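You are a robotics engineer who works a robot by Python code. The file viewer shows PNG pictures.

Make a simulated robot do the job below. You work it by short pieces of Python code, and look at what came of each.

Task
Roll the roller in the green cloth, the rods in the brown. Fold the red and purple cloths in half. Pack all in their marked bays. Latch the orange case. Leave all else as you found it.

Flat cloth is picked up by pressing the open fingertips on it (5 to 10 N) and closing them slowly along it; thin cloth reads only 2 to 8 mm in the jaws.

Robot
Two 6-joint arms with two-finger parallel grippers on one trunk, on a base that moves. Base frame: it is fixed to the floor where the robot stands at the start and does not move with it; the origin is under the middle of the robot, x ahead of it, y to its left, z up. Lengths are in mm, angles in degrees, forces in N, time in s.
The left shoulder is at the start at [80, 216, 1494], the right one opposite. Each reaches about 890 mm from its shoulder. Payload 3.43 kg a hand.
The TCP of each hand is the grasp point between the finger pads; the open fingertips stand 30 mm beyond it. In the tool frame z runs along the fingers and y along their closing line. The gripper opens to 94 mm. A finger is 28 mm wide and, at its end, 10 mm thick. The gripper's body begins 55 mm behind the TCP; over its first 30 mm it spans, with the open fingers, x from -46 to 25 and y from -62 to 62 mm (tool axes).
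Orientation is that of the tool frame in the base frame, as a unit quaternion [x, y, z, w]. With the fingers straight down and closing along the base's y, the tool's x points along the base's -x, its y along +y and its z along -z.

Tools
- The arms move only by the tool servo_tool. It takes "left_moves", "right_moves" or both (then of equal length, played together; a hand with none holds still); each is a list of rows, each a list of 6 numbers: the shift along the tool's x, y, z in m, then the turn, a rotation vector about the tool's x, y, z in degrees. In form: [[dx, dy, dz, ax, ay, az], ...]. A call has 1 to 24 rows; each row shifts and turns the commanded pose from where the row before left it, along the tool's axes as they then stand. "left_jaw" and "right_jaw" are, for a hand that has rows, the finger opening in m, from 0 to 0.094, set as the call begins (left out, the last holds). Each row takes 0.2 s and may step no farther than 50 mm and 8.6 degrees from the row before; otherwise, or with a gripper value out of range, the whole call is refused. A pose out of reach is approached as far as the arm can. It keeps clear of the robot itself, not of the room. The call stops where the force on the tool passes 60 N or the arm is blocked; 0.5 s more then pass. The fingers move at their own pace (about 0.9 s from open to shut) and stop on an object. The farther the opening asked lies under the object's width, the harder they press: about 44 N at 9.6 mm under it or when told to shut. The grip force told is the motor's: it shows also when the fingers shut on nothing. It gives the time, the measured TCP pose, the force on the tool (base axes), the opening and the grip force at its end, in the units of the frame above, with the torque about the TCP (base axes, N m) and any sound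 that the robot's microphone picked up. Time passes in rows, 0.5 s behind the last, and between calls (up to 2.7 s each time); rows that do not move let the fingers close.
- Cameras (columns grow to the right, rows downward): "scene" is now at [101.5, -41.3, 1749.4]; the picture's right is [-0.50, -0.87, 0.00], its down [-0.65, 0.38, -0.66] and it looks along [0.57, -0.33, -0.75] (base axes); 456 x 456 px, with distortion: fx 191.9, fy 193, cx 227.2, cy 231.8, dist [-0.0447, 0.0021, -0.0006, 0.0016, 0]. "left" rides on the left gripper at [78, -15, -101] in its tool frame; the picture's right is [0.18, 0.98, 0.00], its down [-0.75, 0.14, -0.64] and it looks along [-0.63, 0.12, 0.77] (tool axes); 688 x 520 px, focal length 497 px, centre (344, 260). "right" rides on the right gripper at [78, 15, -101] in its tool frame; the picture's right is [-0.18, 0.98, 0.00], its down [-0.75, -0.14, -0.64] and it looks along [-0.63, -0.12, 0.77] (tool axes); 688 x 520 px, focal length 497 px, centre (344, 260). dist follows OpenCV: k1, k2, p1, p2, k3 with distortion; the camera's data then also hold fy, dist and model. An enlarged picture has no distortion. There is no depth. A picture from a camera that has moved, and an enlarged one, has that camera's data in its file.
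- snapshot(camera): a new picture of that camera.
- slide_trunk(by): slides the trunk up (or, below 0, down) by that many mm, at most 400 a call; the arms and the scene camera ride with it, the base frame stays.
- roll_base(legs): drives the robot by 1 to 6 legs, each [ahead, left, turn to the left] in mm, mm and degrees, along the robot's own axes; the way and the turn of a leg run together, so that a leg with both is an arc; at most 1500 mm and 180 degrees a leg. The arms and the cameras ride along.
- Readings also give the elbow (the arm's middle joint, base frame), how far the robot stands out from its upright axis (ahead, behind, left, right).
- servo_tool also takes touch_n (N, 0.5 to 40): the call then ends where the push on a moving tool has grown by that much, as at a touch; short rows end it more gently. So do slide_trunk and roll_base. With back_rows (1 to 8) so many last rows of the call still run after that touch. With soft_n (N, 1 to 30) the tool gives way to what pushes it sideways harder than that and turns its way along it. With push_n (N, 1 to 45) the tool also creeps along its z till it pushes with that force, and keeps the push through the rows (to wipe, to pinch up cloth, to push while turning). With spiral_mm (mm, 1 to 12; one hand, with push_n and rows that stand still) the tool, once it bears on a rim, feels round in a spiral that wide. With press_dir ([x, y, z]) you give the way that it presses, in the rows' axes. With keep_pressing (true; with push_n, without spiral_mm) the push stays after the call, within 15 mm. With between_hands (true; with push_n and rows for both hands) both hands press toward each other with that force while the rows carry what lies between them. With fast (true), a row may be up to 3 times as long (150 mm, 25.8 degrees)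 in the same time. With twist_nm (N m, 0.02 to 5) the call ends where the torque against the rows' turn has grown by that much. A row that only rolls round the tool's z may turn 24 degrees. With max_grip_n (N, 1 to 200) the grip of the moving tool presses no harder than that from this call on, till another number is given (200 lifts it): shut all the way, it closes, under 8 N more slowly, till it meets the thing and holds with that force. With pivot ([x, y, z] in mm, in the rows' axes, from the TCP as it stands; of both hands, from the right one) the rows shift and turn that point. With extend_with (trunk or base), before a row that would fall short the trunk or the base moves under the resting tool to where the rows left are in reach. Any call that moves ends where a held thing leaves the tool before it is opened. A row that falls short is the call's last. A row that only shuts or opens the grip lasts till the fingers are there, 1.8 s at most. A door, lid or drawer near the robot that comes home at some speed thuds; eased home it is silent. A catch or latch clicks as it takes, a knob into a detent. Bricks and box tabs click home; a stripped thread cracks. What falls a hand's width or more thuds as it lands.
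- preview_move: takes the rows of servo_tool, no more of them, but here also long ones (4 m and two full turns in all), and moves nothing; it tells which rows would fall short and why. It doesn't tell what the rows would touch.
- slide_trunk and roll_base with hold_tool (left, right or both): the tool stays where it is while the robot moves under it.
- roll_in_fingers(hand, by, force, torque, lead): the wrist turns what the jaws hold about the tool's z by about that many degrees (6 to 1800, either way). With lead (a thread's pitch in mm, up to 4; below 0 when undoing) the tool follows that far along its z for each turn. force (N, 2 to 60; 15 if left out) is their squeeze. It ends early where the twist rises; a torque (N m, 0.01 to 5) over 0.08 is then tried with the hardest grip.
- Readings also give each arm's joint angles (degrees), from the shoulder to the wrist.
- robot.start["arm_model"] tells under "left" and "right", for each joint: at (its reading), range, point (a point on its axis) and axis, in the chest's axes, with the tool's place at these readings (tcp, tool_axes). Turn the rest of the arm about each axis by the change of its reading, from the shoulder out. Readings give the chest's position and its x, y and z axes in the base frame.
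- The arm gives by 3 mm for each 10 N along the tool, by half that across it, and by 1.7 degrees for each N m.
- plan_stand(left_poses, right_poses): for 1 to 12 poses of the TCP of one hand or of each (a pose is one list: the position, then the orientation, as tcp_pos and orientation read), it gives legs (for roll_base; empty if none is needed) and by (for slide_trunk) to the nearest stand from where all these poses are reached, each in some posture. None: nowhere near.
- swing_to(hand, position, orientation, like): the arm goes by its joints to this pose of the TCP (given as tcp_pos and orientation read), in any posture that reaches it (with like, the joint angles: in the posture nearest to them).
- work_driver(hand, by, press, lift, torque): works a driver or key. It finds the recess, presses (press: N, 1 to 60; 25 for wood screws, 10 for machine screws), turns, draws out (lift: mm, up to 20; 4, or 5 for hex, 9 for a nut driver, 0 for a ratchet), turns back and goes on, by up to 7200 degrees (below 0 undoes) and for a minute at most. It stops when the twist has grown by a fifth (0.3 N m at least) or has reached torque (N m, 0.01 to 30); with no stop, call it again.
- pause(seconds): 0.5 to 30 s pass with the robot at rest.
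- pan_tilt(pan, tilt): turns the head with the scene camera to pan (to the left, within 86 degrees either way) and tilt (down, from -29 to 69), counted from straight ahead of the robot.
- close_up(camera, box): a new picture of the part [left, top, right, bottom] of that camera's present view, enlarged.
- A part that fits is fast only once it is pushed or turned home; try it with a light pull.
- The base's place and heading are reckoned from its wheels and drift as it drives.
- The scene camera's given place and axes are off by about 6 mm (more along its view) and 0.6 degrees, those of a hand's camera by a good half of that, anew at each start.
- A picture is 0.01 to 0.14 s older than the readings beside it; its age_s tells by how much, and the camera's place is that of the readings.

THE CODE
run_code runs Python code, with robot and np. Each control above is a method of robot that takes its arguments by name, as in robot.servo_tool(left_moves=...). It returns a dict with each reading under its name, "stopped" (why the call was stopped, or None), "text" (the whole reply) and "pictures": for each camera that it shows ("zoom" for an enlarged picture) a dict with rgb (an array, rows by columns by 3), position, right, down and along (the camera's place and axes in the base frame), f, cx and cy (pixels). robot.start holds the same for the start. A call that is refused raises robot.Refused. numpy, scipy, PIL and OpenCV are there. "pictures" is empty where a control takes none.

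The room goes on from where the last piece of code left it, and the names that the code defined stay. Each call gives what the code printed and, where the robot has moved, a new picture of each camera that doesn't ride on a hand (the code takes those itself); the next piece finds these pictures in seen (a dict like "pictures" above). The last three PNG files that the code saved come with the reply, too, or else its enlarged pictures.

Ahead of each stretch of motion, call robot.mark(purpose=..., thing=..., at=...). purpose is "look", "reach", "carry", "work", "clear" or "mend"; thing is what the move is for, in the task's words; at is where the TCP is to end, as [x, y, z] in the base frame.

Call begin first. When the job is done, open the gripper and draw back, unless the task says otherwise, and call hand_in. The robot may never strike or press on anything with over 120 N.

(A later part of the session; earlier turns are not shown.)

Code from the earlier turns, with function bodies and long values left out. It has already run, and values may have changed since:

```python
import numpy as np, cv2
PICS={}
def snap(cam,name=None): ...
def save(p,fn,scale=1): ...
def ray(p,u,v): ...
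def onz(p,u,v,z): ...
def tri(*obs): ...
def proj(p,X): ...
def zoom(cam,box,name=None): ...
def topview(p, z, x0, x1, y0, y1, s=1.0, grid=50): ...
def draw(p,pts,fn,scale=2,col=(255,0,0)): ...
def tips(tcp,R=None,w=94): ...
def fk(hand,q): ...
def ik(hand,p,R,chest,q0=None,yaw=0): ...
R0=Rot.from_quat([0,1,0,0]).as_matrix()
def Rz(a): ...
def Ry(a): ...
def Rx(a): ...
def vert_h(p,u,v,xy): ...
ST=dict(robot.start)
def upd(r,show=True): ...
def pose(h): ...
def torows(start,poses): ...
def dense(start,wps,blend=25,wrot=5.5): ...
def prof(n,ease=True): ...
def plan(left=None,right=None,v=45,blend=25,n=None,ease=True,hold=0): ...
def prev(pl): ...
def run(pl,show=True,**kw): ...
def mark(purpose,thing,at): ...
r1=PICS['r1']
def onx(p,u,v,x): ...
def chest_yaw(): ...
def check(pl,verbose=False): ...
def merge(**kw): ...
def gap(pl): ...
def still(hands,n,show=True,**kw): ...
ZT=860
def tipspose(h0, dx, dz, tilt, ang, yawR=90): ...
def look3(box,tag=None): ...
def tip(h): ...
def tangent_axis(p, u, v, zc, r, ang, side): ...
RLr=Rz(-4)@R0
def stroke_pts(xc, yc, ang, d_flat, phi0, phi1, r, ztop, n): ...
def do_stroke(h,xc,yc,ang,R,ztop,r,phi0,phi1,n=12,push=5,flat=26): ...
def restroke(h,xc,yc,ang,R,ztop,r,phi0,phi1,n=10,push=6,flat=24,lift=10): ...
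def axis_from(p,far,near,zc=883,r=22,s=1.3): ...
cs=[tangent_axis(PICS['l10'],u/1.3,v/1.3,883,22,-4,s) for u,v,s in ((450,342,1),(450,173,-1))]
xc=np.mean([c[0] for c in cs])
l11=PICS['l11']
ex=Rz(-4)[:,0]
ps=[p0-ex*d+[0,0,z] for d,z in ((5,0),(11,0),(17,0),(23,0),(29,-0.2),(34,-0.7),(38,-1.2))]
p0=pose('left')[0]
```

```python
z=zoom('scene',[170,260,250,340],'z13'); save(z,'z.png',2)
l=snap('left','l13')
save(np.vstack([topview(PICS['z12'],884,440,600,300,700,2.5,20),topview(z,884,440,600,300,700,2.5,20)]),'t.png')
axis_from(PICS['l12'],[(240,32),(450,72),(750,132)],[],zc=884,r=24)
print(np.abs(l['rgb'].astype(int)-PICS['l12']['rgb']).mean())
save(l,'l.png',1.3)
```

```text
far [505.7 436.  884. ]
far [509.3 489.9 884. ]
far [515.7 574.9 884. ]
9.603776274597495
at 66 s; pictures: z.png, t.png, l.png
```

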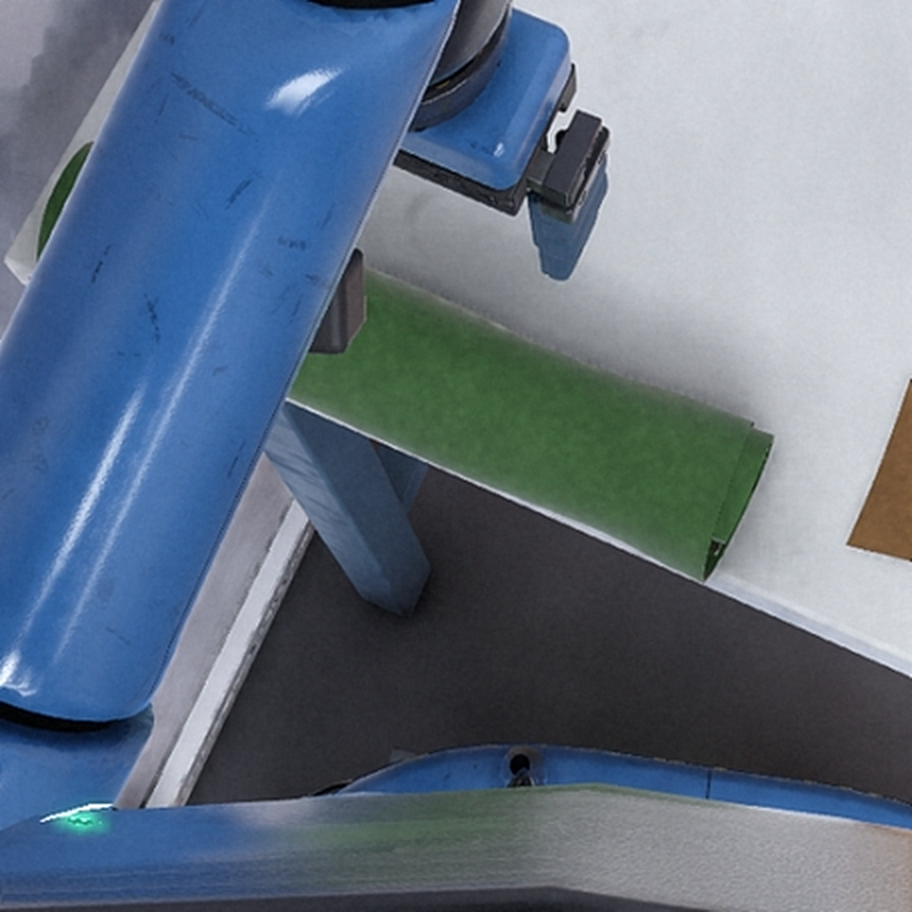

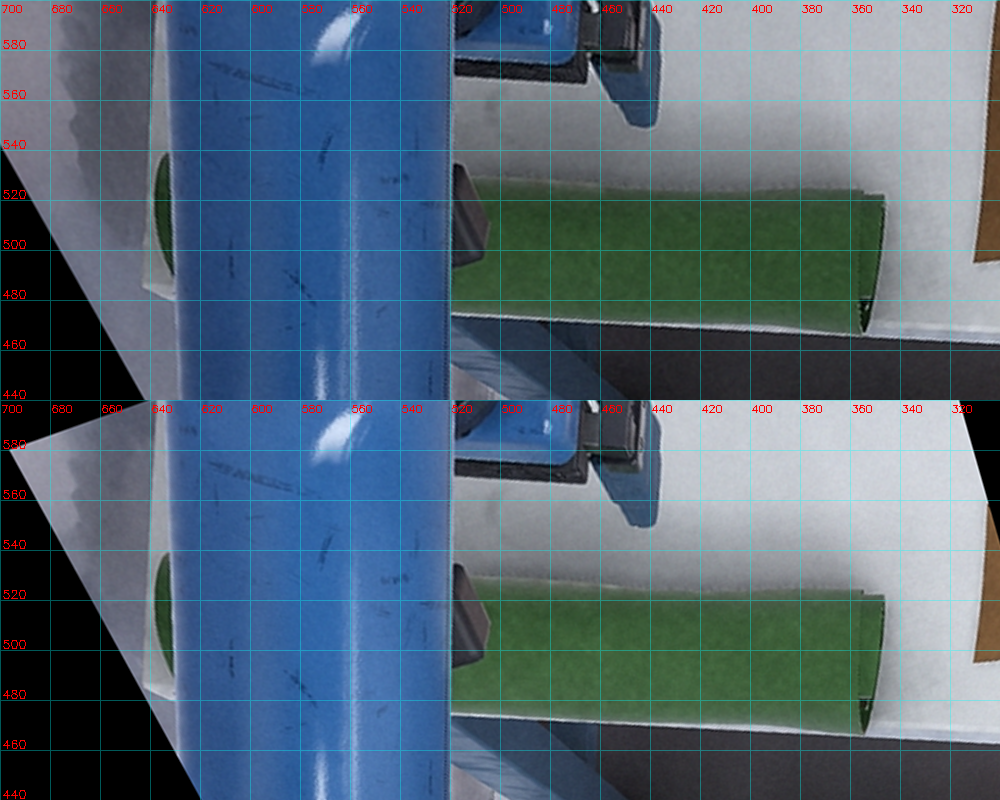

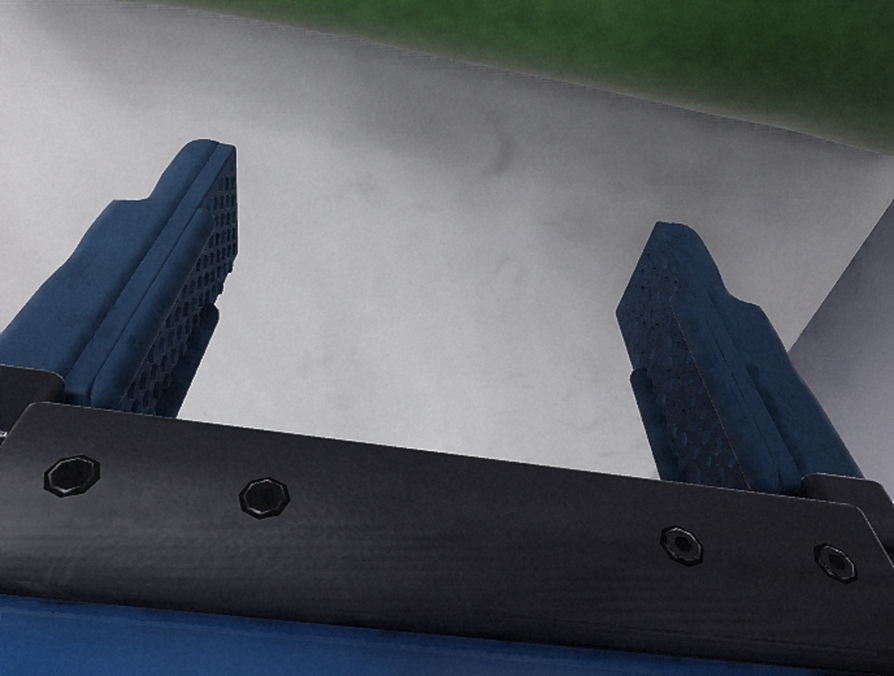

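```python
RG=Rz(86.3)@R0
pl=plan(left=[([512,491,958],RG)],v=46); check(pl); prev(pl)
mark('mend','roller',[507,491,902])
run(pl)
l=snap('left','l14'); save(l,'l.png',1.3)
save(topview(l,884,440,600,420,700,3,20),'t.png')
```

```text
left rows 13 ik worst 0.0 elbow min z 1085 end q [ -19.  -17.    0.  126.   -0. -110.   94.]
every row is in reach
t 68.9 stopped None
  left [511.9, 491.2, 957.9] F [1.7, -1.2, -0.8] w 94.0 g 0.0 q [-19.0, -17.1, 0.0, 126.7, 0.3, -109.3, 93.9]
  right [708.7, 189.4, 969.0] F [-0.3, 1.3, 1.0] w 36.2 g 0.1 q [-2.8, 2.4, 0.0, 109.8, -0.3, -112.1, -0.4]
  > left joints allow a turn about the tool's z of: [260.0, -70.0]
  base [241.8, 296.4, 11.6] chest [237.7, 296.2, 1448.7]
at 69 s; pictures: scene, l.png, t.png
```

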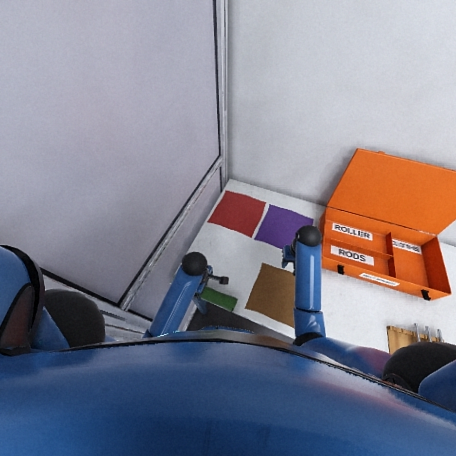

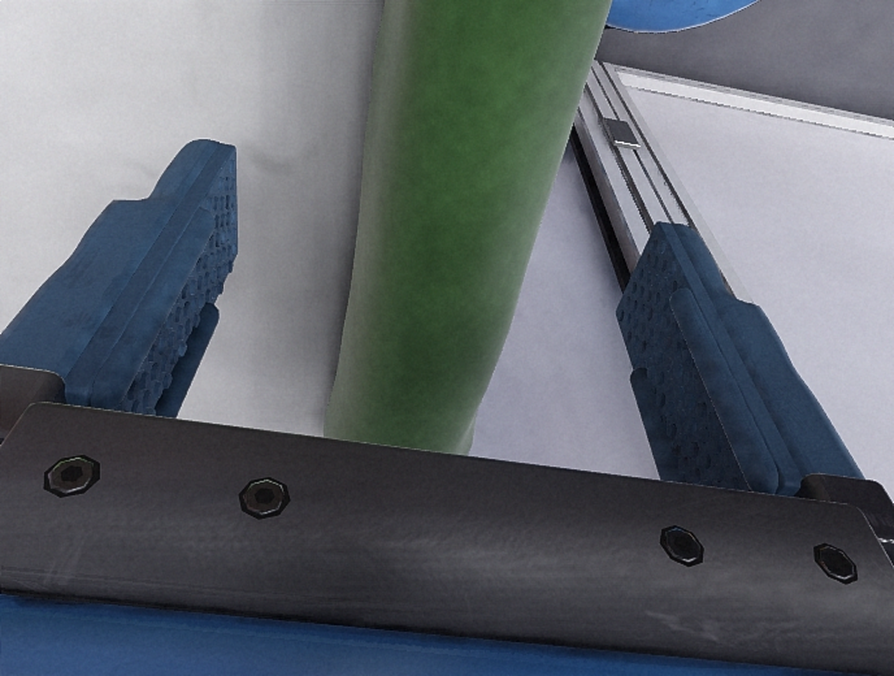

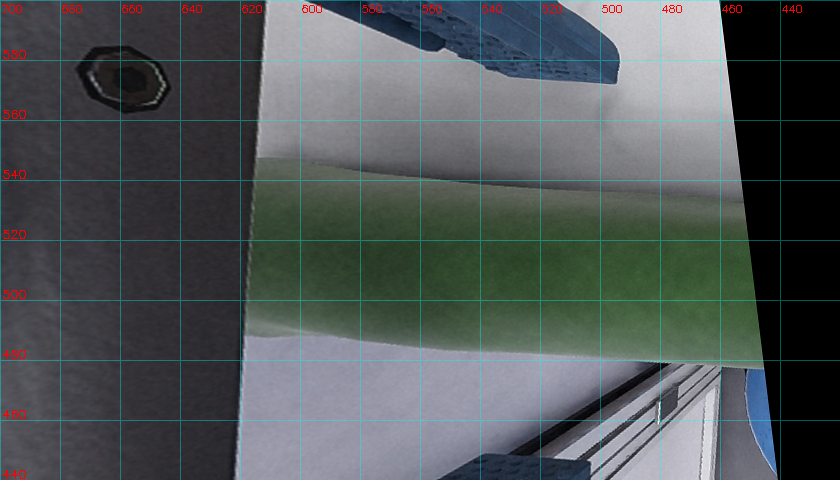

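```python
run(plan(left=[([508,491,901],RG)],v=25),show=False)
still(['left'],1,left_jaw=0.0,max_grip_n=20)
save(snap('left'),'l0.png',1.0)
mark('mend','roller',[560,488,901])
pl=plan(left=[([512,491,907],RG),([552,488,907],RG),([560,488,901],RG)],n=7,blend=6)
run(pl)
save(snap('left'),'l.png',1.0); save(zoom('scene',[165,225,265,325]),'z.png',2)
```

```text
t 73.2 stopped None
  left [507.8, 491.1, 900.9] F [-1.9, -0.2, 0.5] w 43.9 g 17.0 q [-19.5, -18.7, 0.0, 117.6, -0.2, -99.2, 94.3]
  right [708.7, 189.4, 969.0] F [-0.4, 1.3, 1.1] w 36.2 g 0.1 q [-2.8, 2.4, 0.0, 109.8, -0.3, -112.1, -0.4]
  > left joints allow a turn about the tool's z of: [260.0, -70.0]
  base [241.8, 296.4, 11.6] chest [237.6, 296.1, 1448.7]
t 74.9 stopped None
  left [560.5, 488.2, 901.2] F [-1.1, 3.4, -2.1] w 43.8 g 17.9 q [-18.5, -10.6, 0.0, 111.0, 0.0, -100.1, 93.3]
  right [709.0, 189.5, 968.9] F [-0.3, 1.3, 1.0] w 36.2 g 0.1 q [-2.8, 2.4, 0.0, 109.8, -0.3, -112.1, -0.4]
  > left joints allow a turn about the tool's z of: [260.0, -70.0]
  base [241.8, 296.4, 11.6] chest [238.0, 296.4, 1448.7]
at 75 s; pictures: scene, l0.png, l.png, z.png
```

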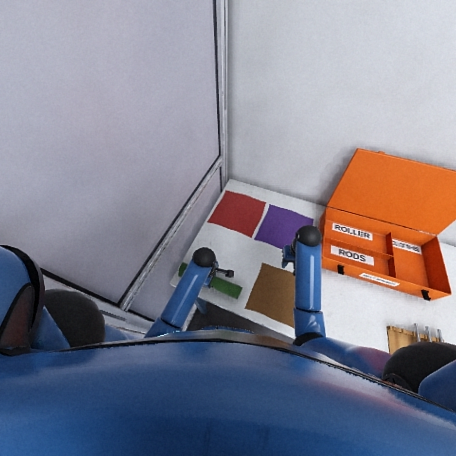

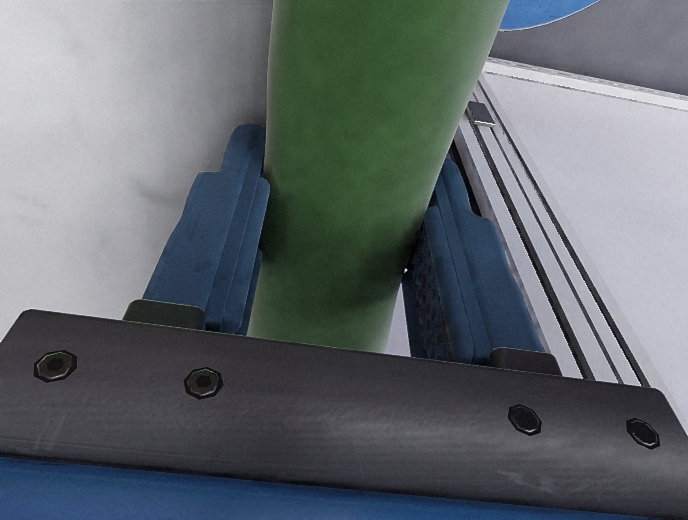

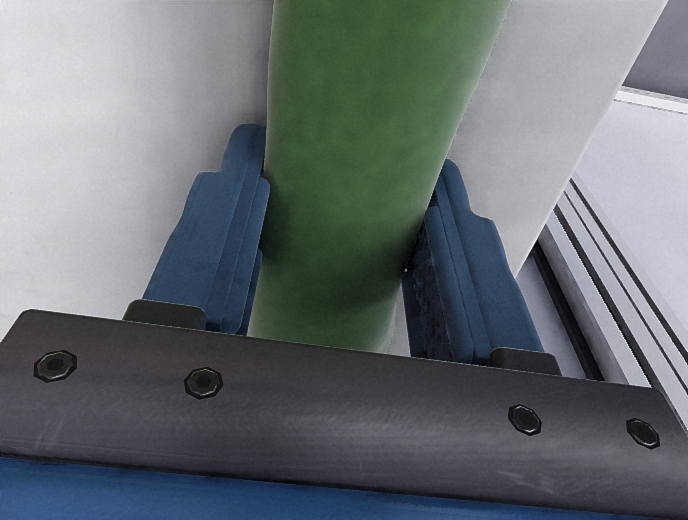

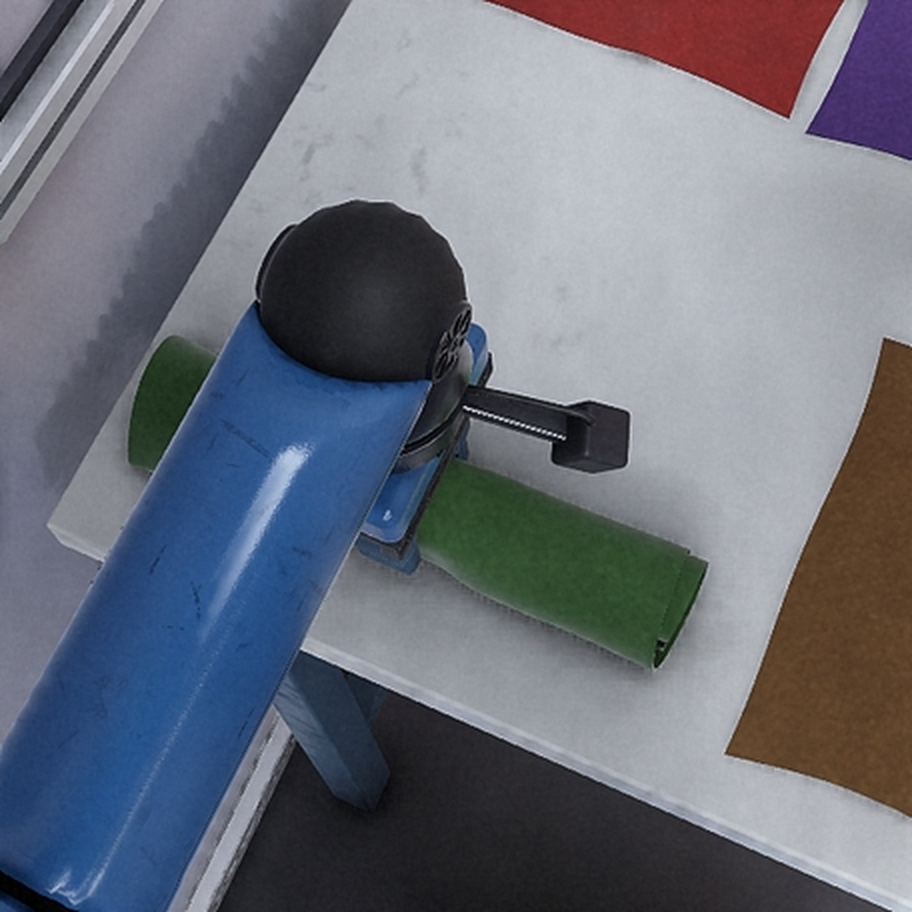

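```python
p0=pose('left')[0]
run({'left':[(p0+[0,0,-1.5],RG)]},show=False)
mark('clear','roller',[560,488,965])
still(['left'],3,left_jaw=0.072)
l=snap('left','l15'); save(l,'l.png',1.0); save(topview(l,884,480,640,420,700,3,20),'t.png')
```

```text
t 77.5 stopped None
  left [560.5, 488.1, 900.9] F [-0.2, 4.1, 0.8] w 71.8 g 0.0 q [-18.4, -10.4, 0.0, 110.7, 0.2, -100.4, 93.2]
  right [708.7, 189.4, 968.9] F [-0.3, 1.2, 1.0] w 36.2 g 0.1 q [-2.8, 2.4, 0.0, 109.8, -0.3, -112.1, -0.4]
  > left joints allow a turn about the tool's z of: [260.0, -70.0]
  base [241.8, 296.4, 11.6] chest [237.7, 296.2, 1448.7]
at 78 s; pictures: scene, l.png, t.png
```

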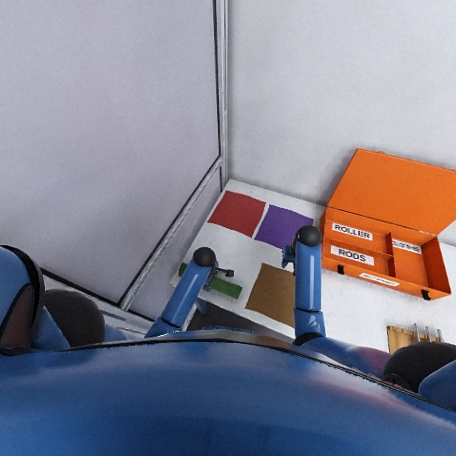

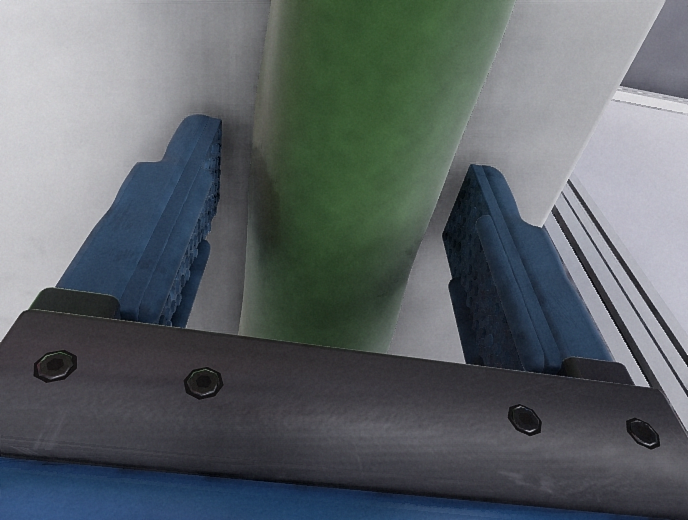

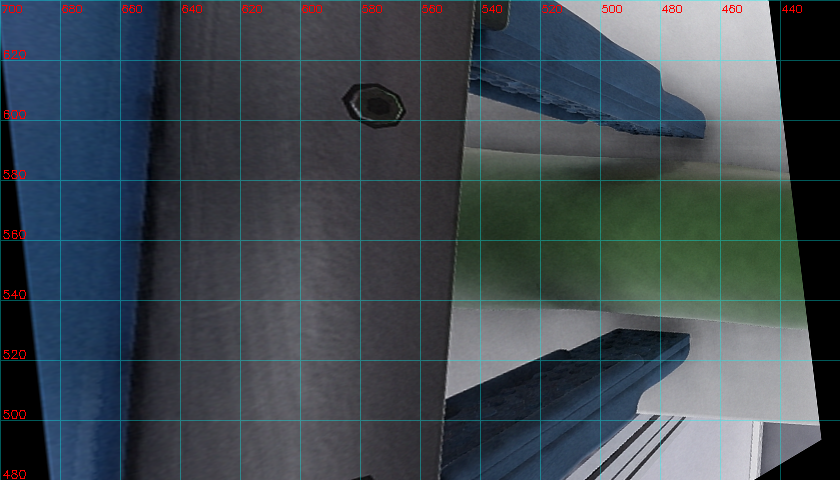

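```python
run(plan(left=[([560,488,968],RG)],v=30),show=False)
mark('reach','rods',[566,-352,915])
r=upd(robot.roll_base(legs=[[-82,-260,-11.6]]))
r=upd(robot.pan_tilt(pan=0,tilt=60),False)
save(snap('scene','s3'),'s.png',2)
```

```text
t 81.4 stopped None
  left [535.9, 150.7, 967.0] F [-1.7, 1.0, 0.3] w 71.8 g 0.1 q [-18.9, -8.6, 0.0, 121.1, -0.3, -112.7, 93.5]
  right [618.7, -172.4, 968.9] F [0.4, 1.1, 1.3] w 36.2 g 0.1 q [-2.8, 2.4, 0.0, 109.8, -0.3, -112.1, -0.4]
  base [179.3, 35.8, -0.6] chest [180.7, 31.0, 1448.7]
at 82 s; pictures: scene, s.png
```

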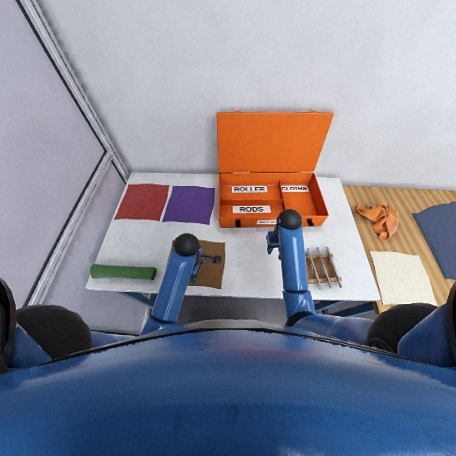

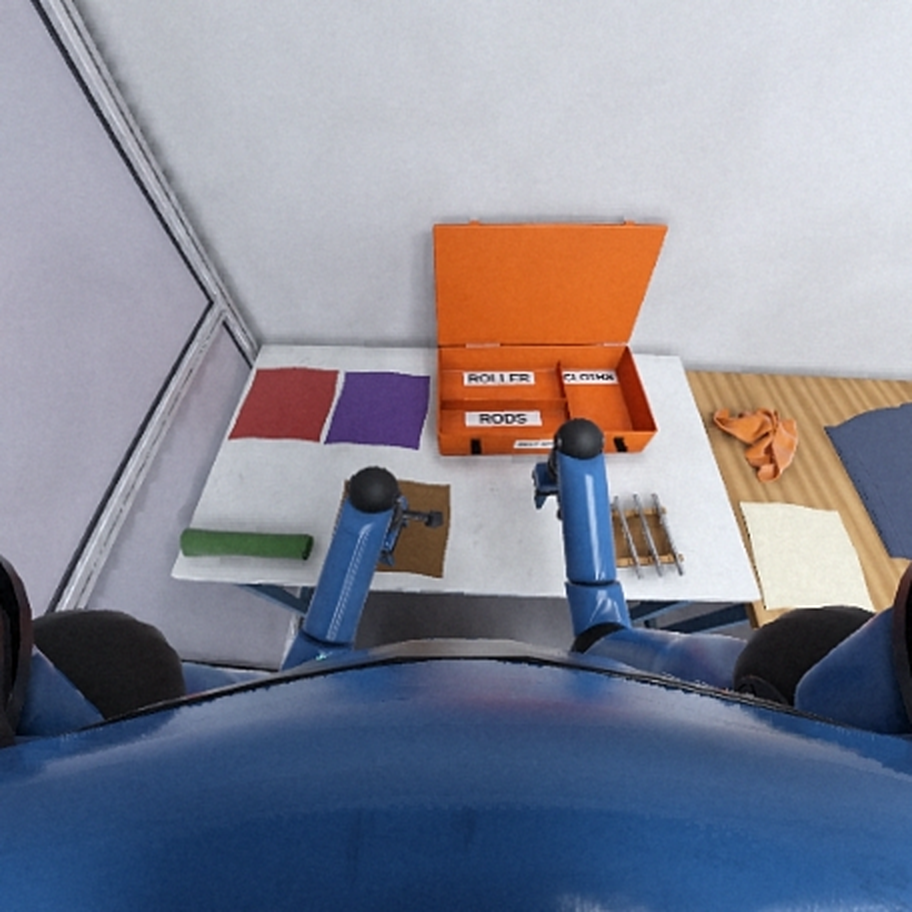

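```python
zr=zoom('scene',[285,230,361,306],'rk2'); save(zr,'a.png',2)
zb=zoom('scene',[160,225,240,305],'br2')
save(np.hstack([topview(zb,ZT+1,460,760,0,340,2,20),topview(PICS['cl1'],ZT+1,460,760,0,340,2,20)]),'b.png')
save(np.hstack([topview(zr,888,440,700,-480,-300,3,20),topview(PICS['z1'],888,440,700,-480,-300,3,20)]),'c.png')
zc=zoom('scene',[205,105,345,245],'case3')
```

```text
at 82 s; pictures: a.png, b.png, c.png
```

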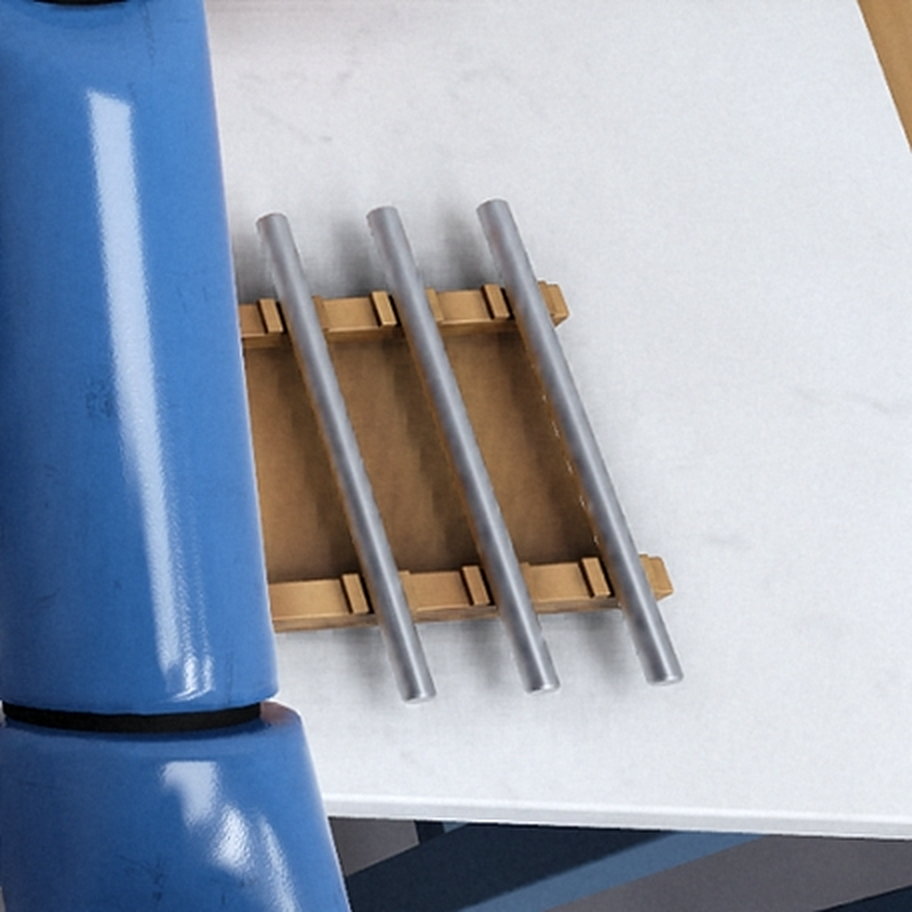

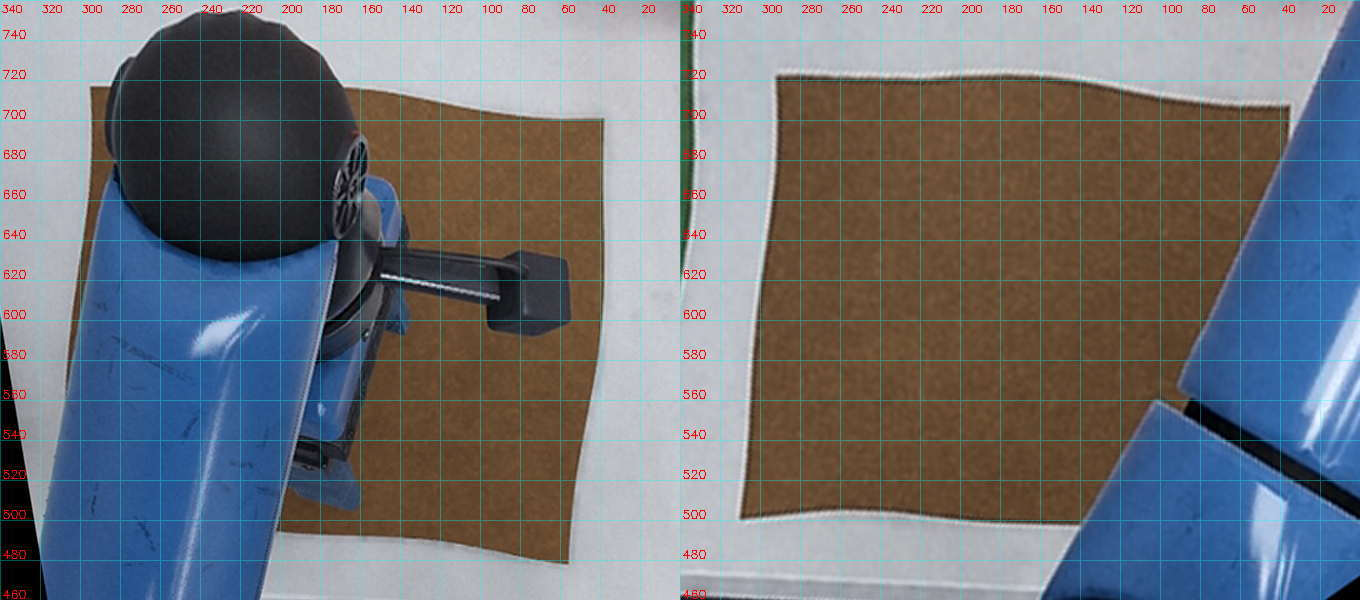

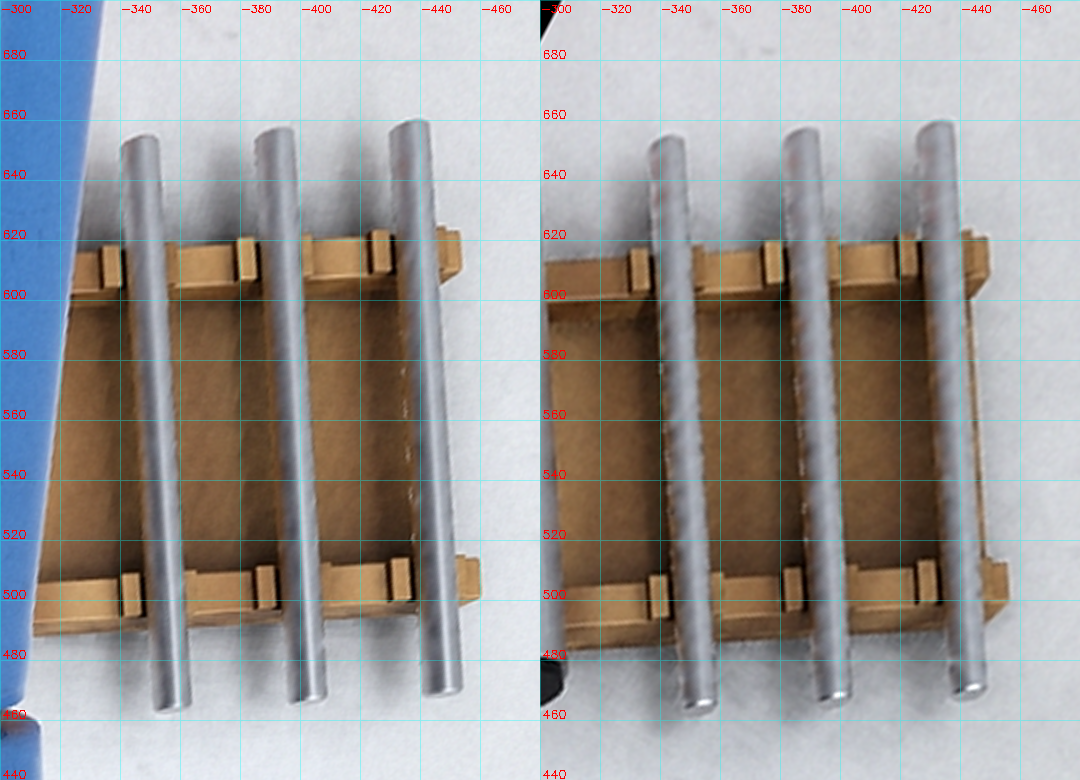

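```python
RR3=Rz(3.2)@R0; RB=Rz(86.5)@R0
pl=plan(right=[([560,-350,945],RR3)],left=[([640,365,968],RB)],v=44); check(pl); prev(pl)
run(pl,left_jaw=0.040,right_jaw=0.034)
r=snap('right','r16'); save(r,'r.png',1.5)
```

```text
left rows 7 ik worst 0.0 elbow min z 1085 end q [  18.    8.    0.  103.   -0. -111.   69.]
right rows 7 ik worst 0.0 elbow min z 1086 end q [  28.   -1.    0.  109.    0. -108.  -32.]
every row is in reach
t 84.4 stopped None
  left [639.8, 365.3, 967.5] F [0.7, -1.6, 1.7] w 40.0 g 0.2 q [18.1, 7.6, 0.0, 103.1, 0.2, -110.9, 68.9]
  right [559.8, -350.3, 944.4] F [0.6, 3.0, 0.1] w 33.4 g 0.0 q [28.4, -1.0, 0.0, 109.2, 0.2, -108.0, -31.9]
  > left joints allow a turn about the tool's z of: [240.0, -100.0]
  > right joints allow a turn about the tool's z of: [200.0, -140.0]
  base [179.3, 36.0, -0.6] chest [181.1, 32.9, 1448.7]
at 84 s; pictures: scene, r.png
```

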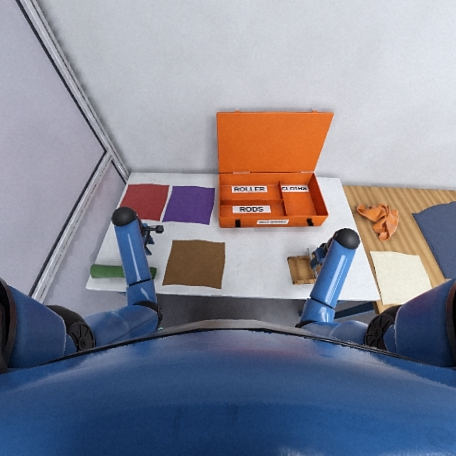

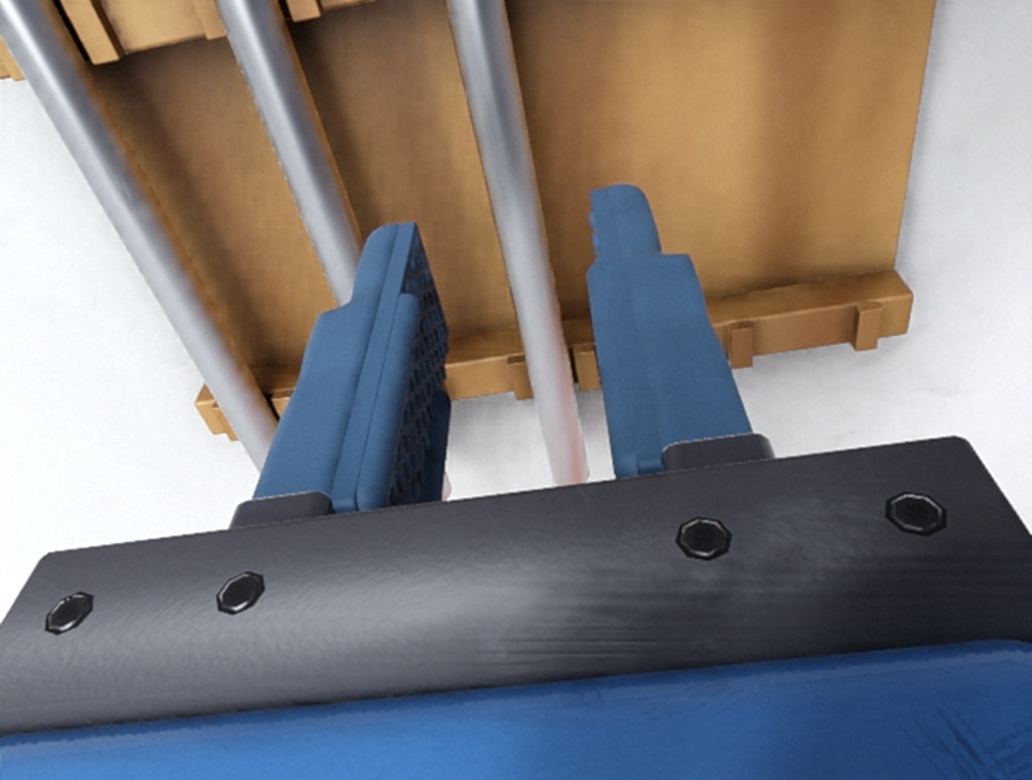

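```python
r16=PICS['r16']
def line_y(p,pts,z,x=560,s=1.5):
    a,b=[onz(p,u/s,v/s,z) for u,v in pts]; return a[1]+(b[1]-a[1])*(x-a[0])/(b[0]-a[0]), np.degrees(np.arctan2(b[1]-a[1],b[0]-a[0]))
for z in (880,885,890,895):
    print(z,'rod1',np.round(line_y(r16,[(476,5),(569,470)],z),1),'old',np.round(line_y(r1,[(213,5),(385,430)],z),1),'rod2',np.round(line_y(r16,[(247,5),(340,270)],z),1),'rod3',np.round(line_y(r16,[(30,10),(260,440)],z),1),
      'width',round(np.linalg.norm(onz(r16,447/1.5,5/1.5,z)-onz(r16,506/1.5,5/1.5,z)),1))
print(tri((r16,911/1.5,292/1.5),(r1,642/1.5,272/1.5)), tri((r16,906/1.5,333/1.5),(r1,644/1.5,305/1.5)))
zb=zoom('scene',[155,225,235,305],'br3')
save(topview(zb,ZT+1,460,760,0,340,2.5,20),'b.png')
zc=zoom('scene',[212,160,332,240],'case4'); save(zc,'c.png',2.2)
```

```text
880 rod1 [-351.9    2.8] old [-352.6    2.9] rod2 [-399.    1.] rod3 [-442.3    1.6] width 11.9
885 rod1 [-351.5    2.8] old [-350.6    2.9] rod2 [-397.2    1. ] rod3 [-439.1    1.6] width 11.6
890 rod1 [-351.     2.8] old [-348.6    2.9] rod2 [-395.4    1. ] rod3 [-436.     1.6] width 11.2
895 rod1 [-350.6    2.8] old [-346.5    2.9] rod2 [-393.6    1. ] rod3 [-432.9    1.6] width 10.8
(array([ 608.2, -248.1,  871.6]), [1.7, 1.7]) (array([ 620.1, -248.1,  874. ]), [1.3, 1.3])
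at 84 s; pictures: b.png, c.png
```

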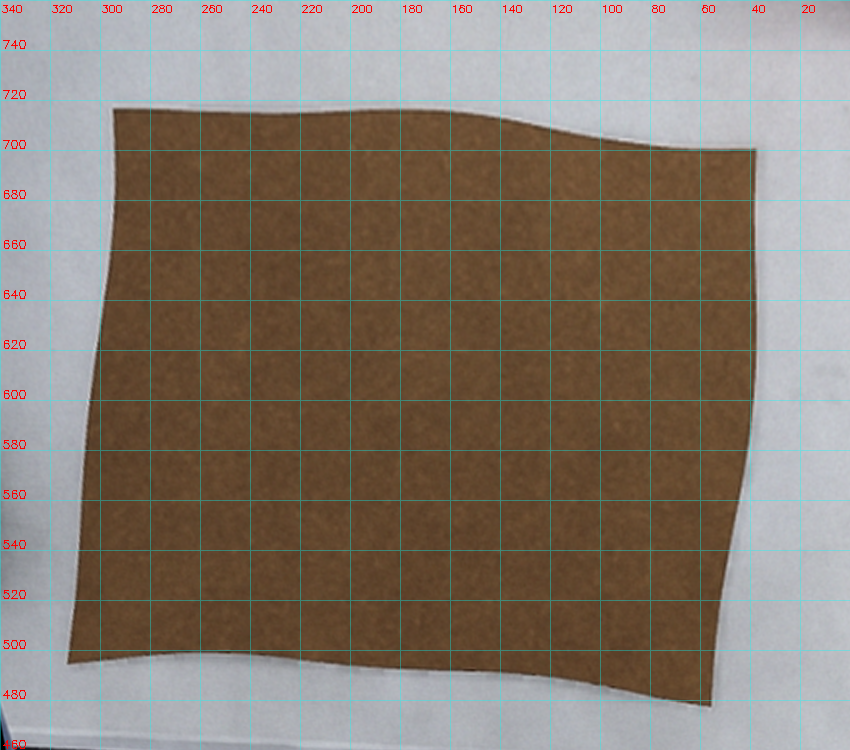

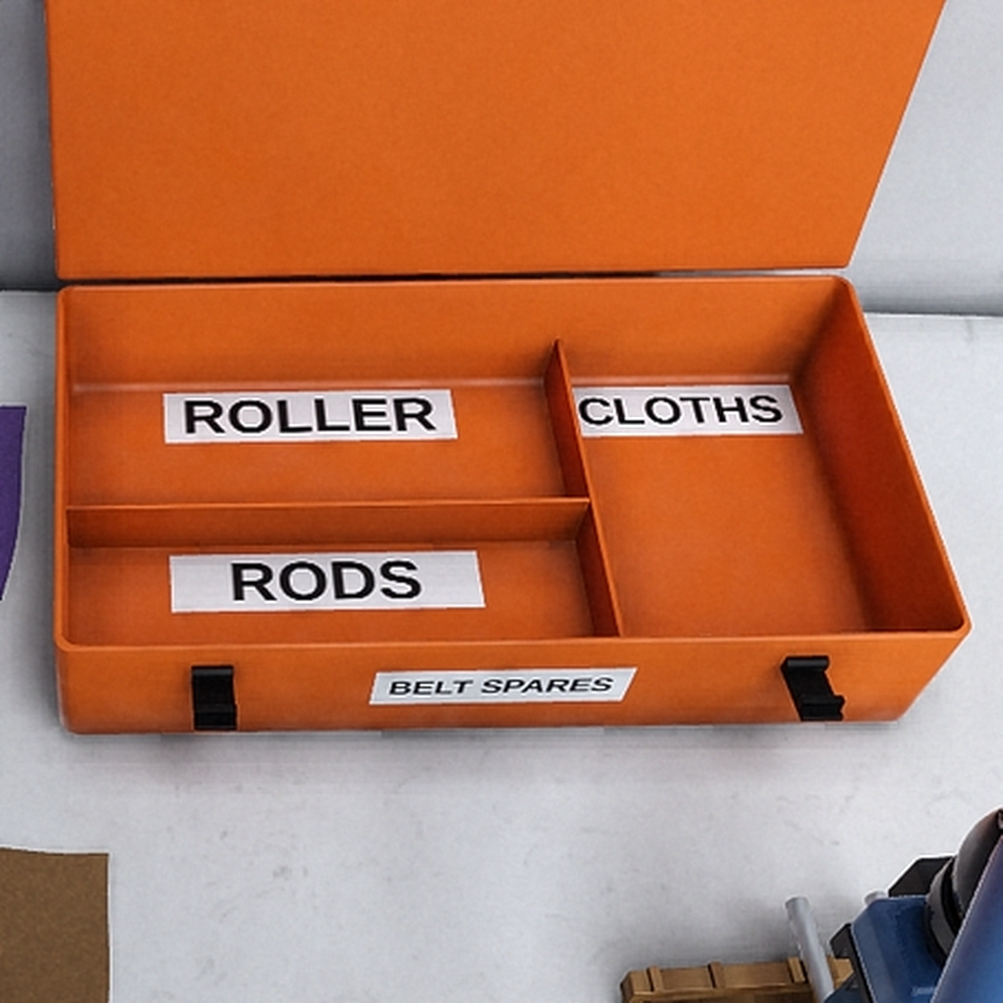

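```python
def pick_rod(x,y):
    run(plan(right=[([x,y,912],RR3)],v=18),show=False)
    r=still(['right'],1,show=False,right_jaw=0.0,max_grip_n=25); print('grip',r['right_grip_width'],r['right_grip_force'],r['right_force'],r['right_tcp_pos'])
    return r['right_grip_width']
def carry_rod(xt,yt):
    p=pose('right')[0]
    pl=plan(right=[([p[0],p[1],950],RR3),([xt,yt,940],RB),([xt,yt,902],RB)],v=46,blend=24); check(pl)
    mark('carry','rods',[xt,yt,894])
    run(pl,show=False)
    run(plan(right=[([xt,yt,894],RB)],n=2))
w=pick_rod(559,-350.5)
save(snap('right'),'r0.png')
if 9<w<14:
    carry_rod(639,168)
    save(snap('right','r17'),'r.png',1.3)
```

```text
grip 11.5 19.7 [0.2, 1.3, 1.3] [559.2, -350.1, 912.3]
right rows 15 ik worst 0.0 elbow min z 1085 end q [-43.  28.   0.  62.   0. -90. -44.]
Traceback (most recent call last):
  File "code46", line 15, in <module>
    carry_rod(639,168)
    ~~~~~~~~~^^^^^^^^^
  File "code46", line 11, in carry_rod
    run(plan(right=[([xt,yt,894],RB)],n=2))
    ~~~^^^^^^^^^^^^^^^^^^^^^^^^^^^^^^^^^^^^
  File "code10", line 71, in run
    r=upd(robot.servo_tool(**{h+'_moves':R[a:b] for h,R in rows.items()},**kw),show)
          ~~~~~~~~~~~~~~~~^^^^^^^^^^^^^^^^^^^^^^^^^^^^^^^^^^^^^^^^^^^^^^^^^^^^
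Refused: row 1 steps farther than a row can; nothing moved
at 89 s; pictures: scene, r0.png
```

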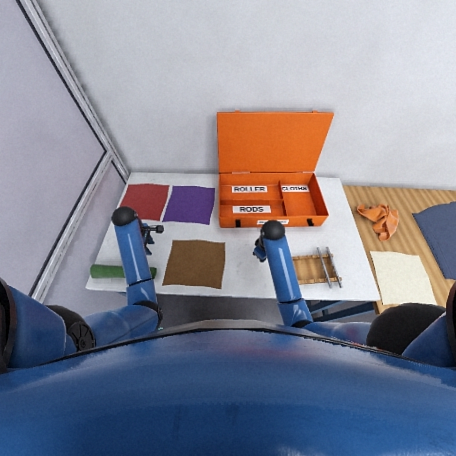

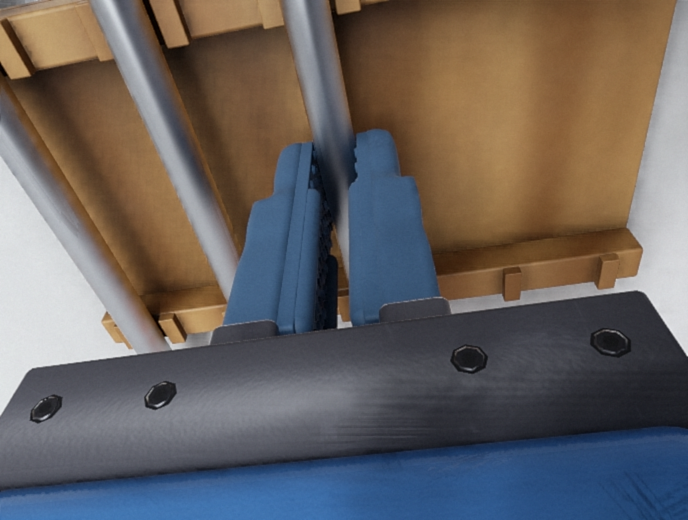

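```python
print(ST['text'])
save(zoom('scene',[245,215,355,325],'m1'),'z.png',2); save(snap('right','rm1'),'r.png',1.3)
```

```text
time_s: 88.8
left_tcp_pos: [640.6, 365.8, 967.6]
left_orientation: [-0.684, 0.73, -0.001, -0.002]
left_force: [0.8, -1.1, 1.1]
left_torque: [0.16, 0.16, 0.07]
left_grip_width: 40.0
left_grip_force: 0.0
left_joint angles: [18.0, 7.7, 0.0, 103.2, 0.2, -111.0, 68.9]
left_elbow: [345.0, 273.0, 1095.0]
right_tcp_pos: [594.0, -118.9, 945.2]
right_orientation: [-0.345, 0.938, -0.004, -0.002]
right_force: [-0.8, 1.2, 0.8]
right_torque: [-0.18, -0.22, -0.01]
right_grip_width: 0.0
right_grip_force: 12.6
right_joint angles: [-11.7, -1.4, 0.0, 109.7, -0.5, -108.5, -29.4]
right_elbow: [286.0, -178.0, 1086.0]
right joints allow a turn about the tool's z of: [200.0, -140.0]
trunk travel left (down, up): [-780.0, 60.0]
robot x, y, heading: [179.3, 36.0, -0.6]
stands out: [500.0, 400.0, 390.0, 360.0]
chest position: [181.9, 34.0, 1448.7]
chest axes: [[0.9999, -0.0111, -0.0006], [0.0111, 0.9999, -0.0008], [0.0006, 0.0008, 1.0]]
head pan, tilt: [0.0, 60.0]
stopped in row 7 (right hand): the held thing left the tool; the commanded pose is now the measured one
at 89 s; pictures: z.png, r.png
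```

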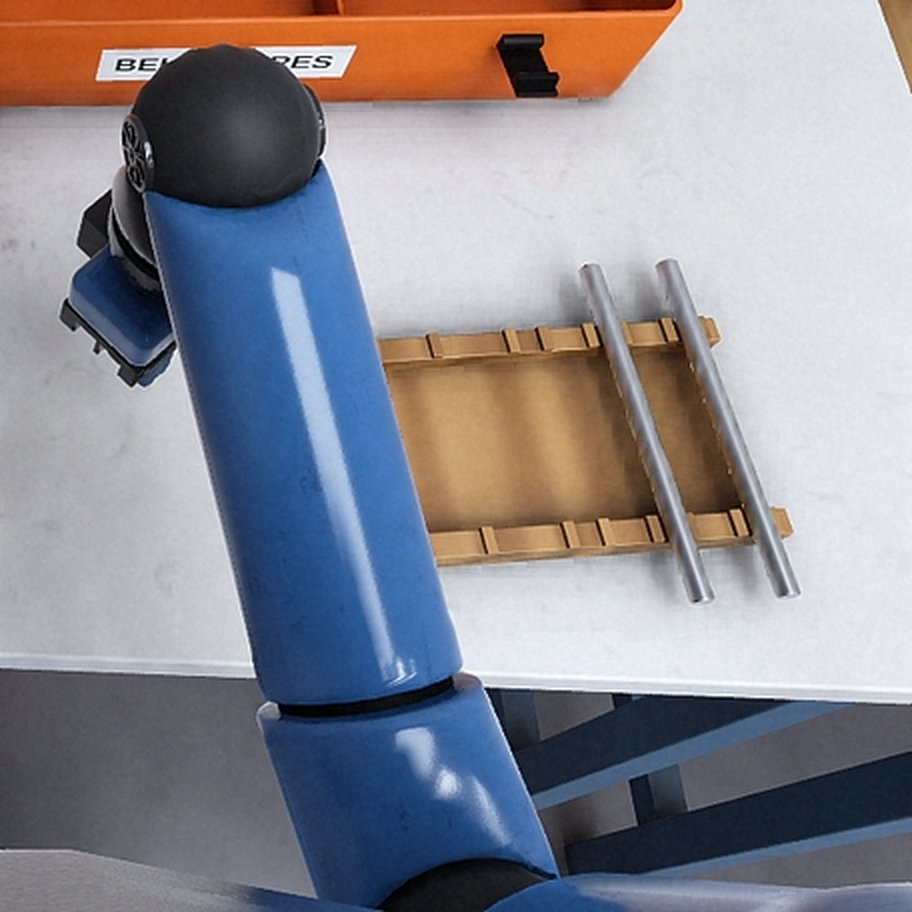

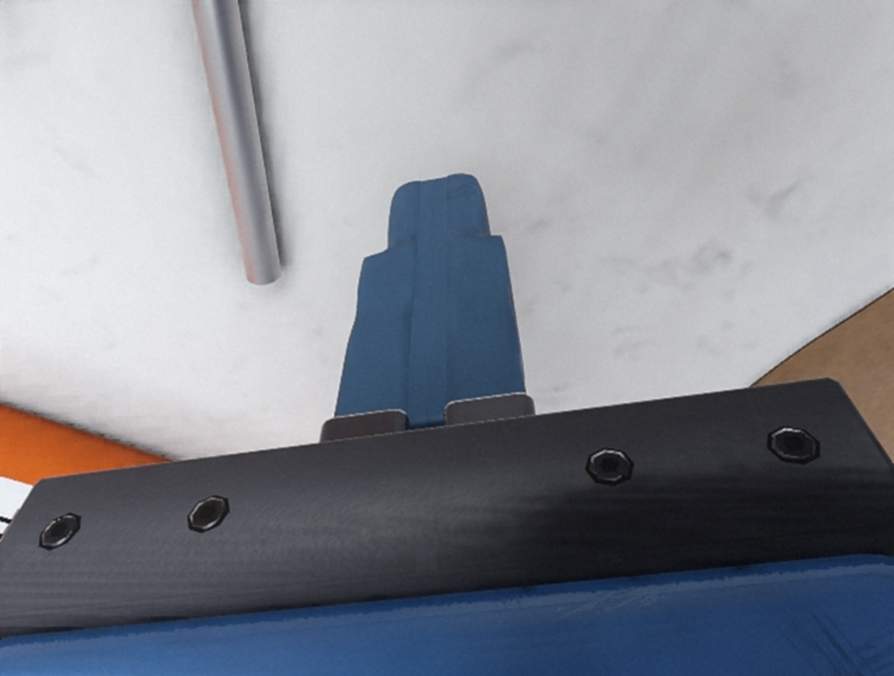

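```python
rm=PICS['rm1']; r2_=snap('right','rm2')
save(np.hstack([topview(rm,866,480,720,-300,-60,2.5,20),topview(r2_,866,480,720,-300,-60,2.5,20)]),'t.png')
for z in (862,866): 
    a=onz(rm,217/1.3,3/1.3,z); b=onz(rm,263/1.3,275/1.3,z); print(z,a,b,np.degrees(np.arctan2(b[1]-a[1],b[0]-a[0])), np.linalg.norm(onz(rm,194/1.3,3/1.3,z)-onz(rm,239/1.3,3/1.3,z)))
l=snap('left'); save(l,'l.png')
```

```text
862 [ 590.8 -191.9  862. ] [ 666.5 -152.7  862. ] 27.378685721385303 11.753580443560018
866 [ 589.4 -191.2  866. ] [ 663.4 -152.9  866. ] 27.378685721385285 11.499173940452682
at 89 s; pictures: t.png, l.png
```

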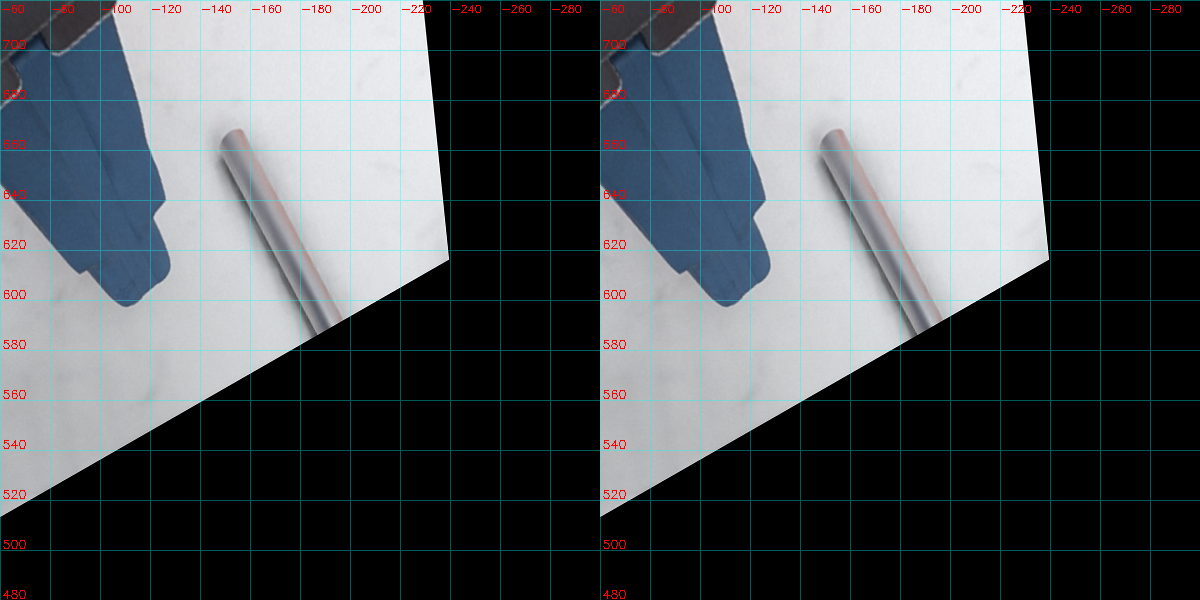

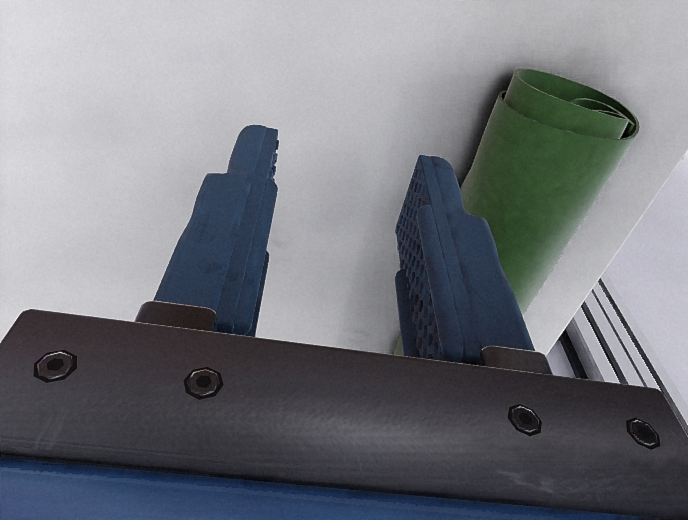

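```python
Rm=Rz(27.4)@R0
mark('mend','rods',[579,-197,891])
pl=plan(right=[([579,-197,925],Rm)],v=35); check(pl)
run(pl,right_jaw=0.034)
r=snap('right','rm3'); save(r,'r.png',1.3)
save(topview(r,866,480,720,-300,-60,2.5,20),'t.png'); save(zoom('scene',[260,230,340,310],'m2'),'z.png',2)
```

```text
right rows 3 ik worst 0.0 elbow min z 1085 end q [   2.   -5.    0.  110.    0. -105.  -30.]
t 90.0 stopped None
  left [640.1, 365.2, 968.1] F [1.0, -0.8, 1.1] w 40.0 g 0.1 q [18.1, 7.7, 0.0, 103.2, 0.2, -111.0, 68.9]
  right [578.6, -197.6, 924.6] F [0.4, 2.0, 1.8] w 34.0 g 0.1 q [2.0, -5.2, 0.0, 109.9, 0.3, -104.9, -30.1]
  > right joints allow a turn about the tool's z of: [200.0, -140.0]
  base [179.3, 36.0, -0.6] chest [181.2, 32.9, 1448.7]
at 90 s; pictures: scene, r.png, t.png, z.png
```

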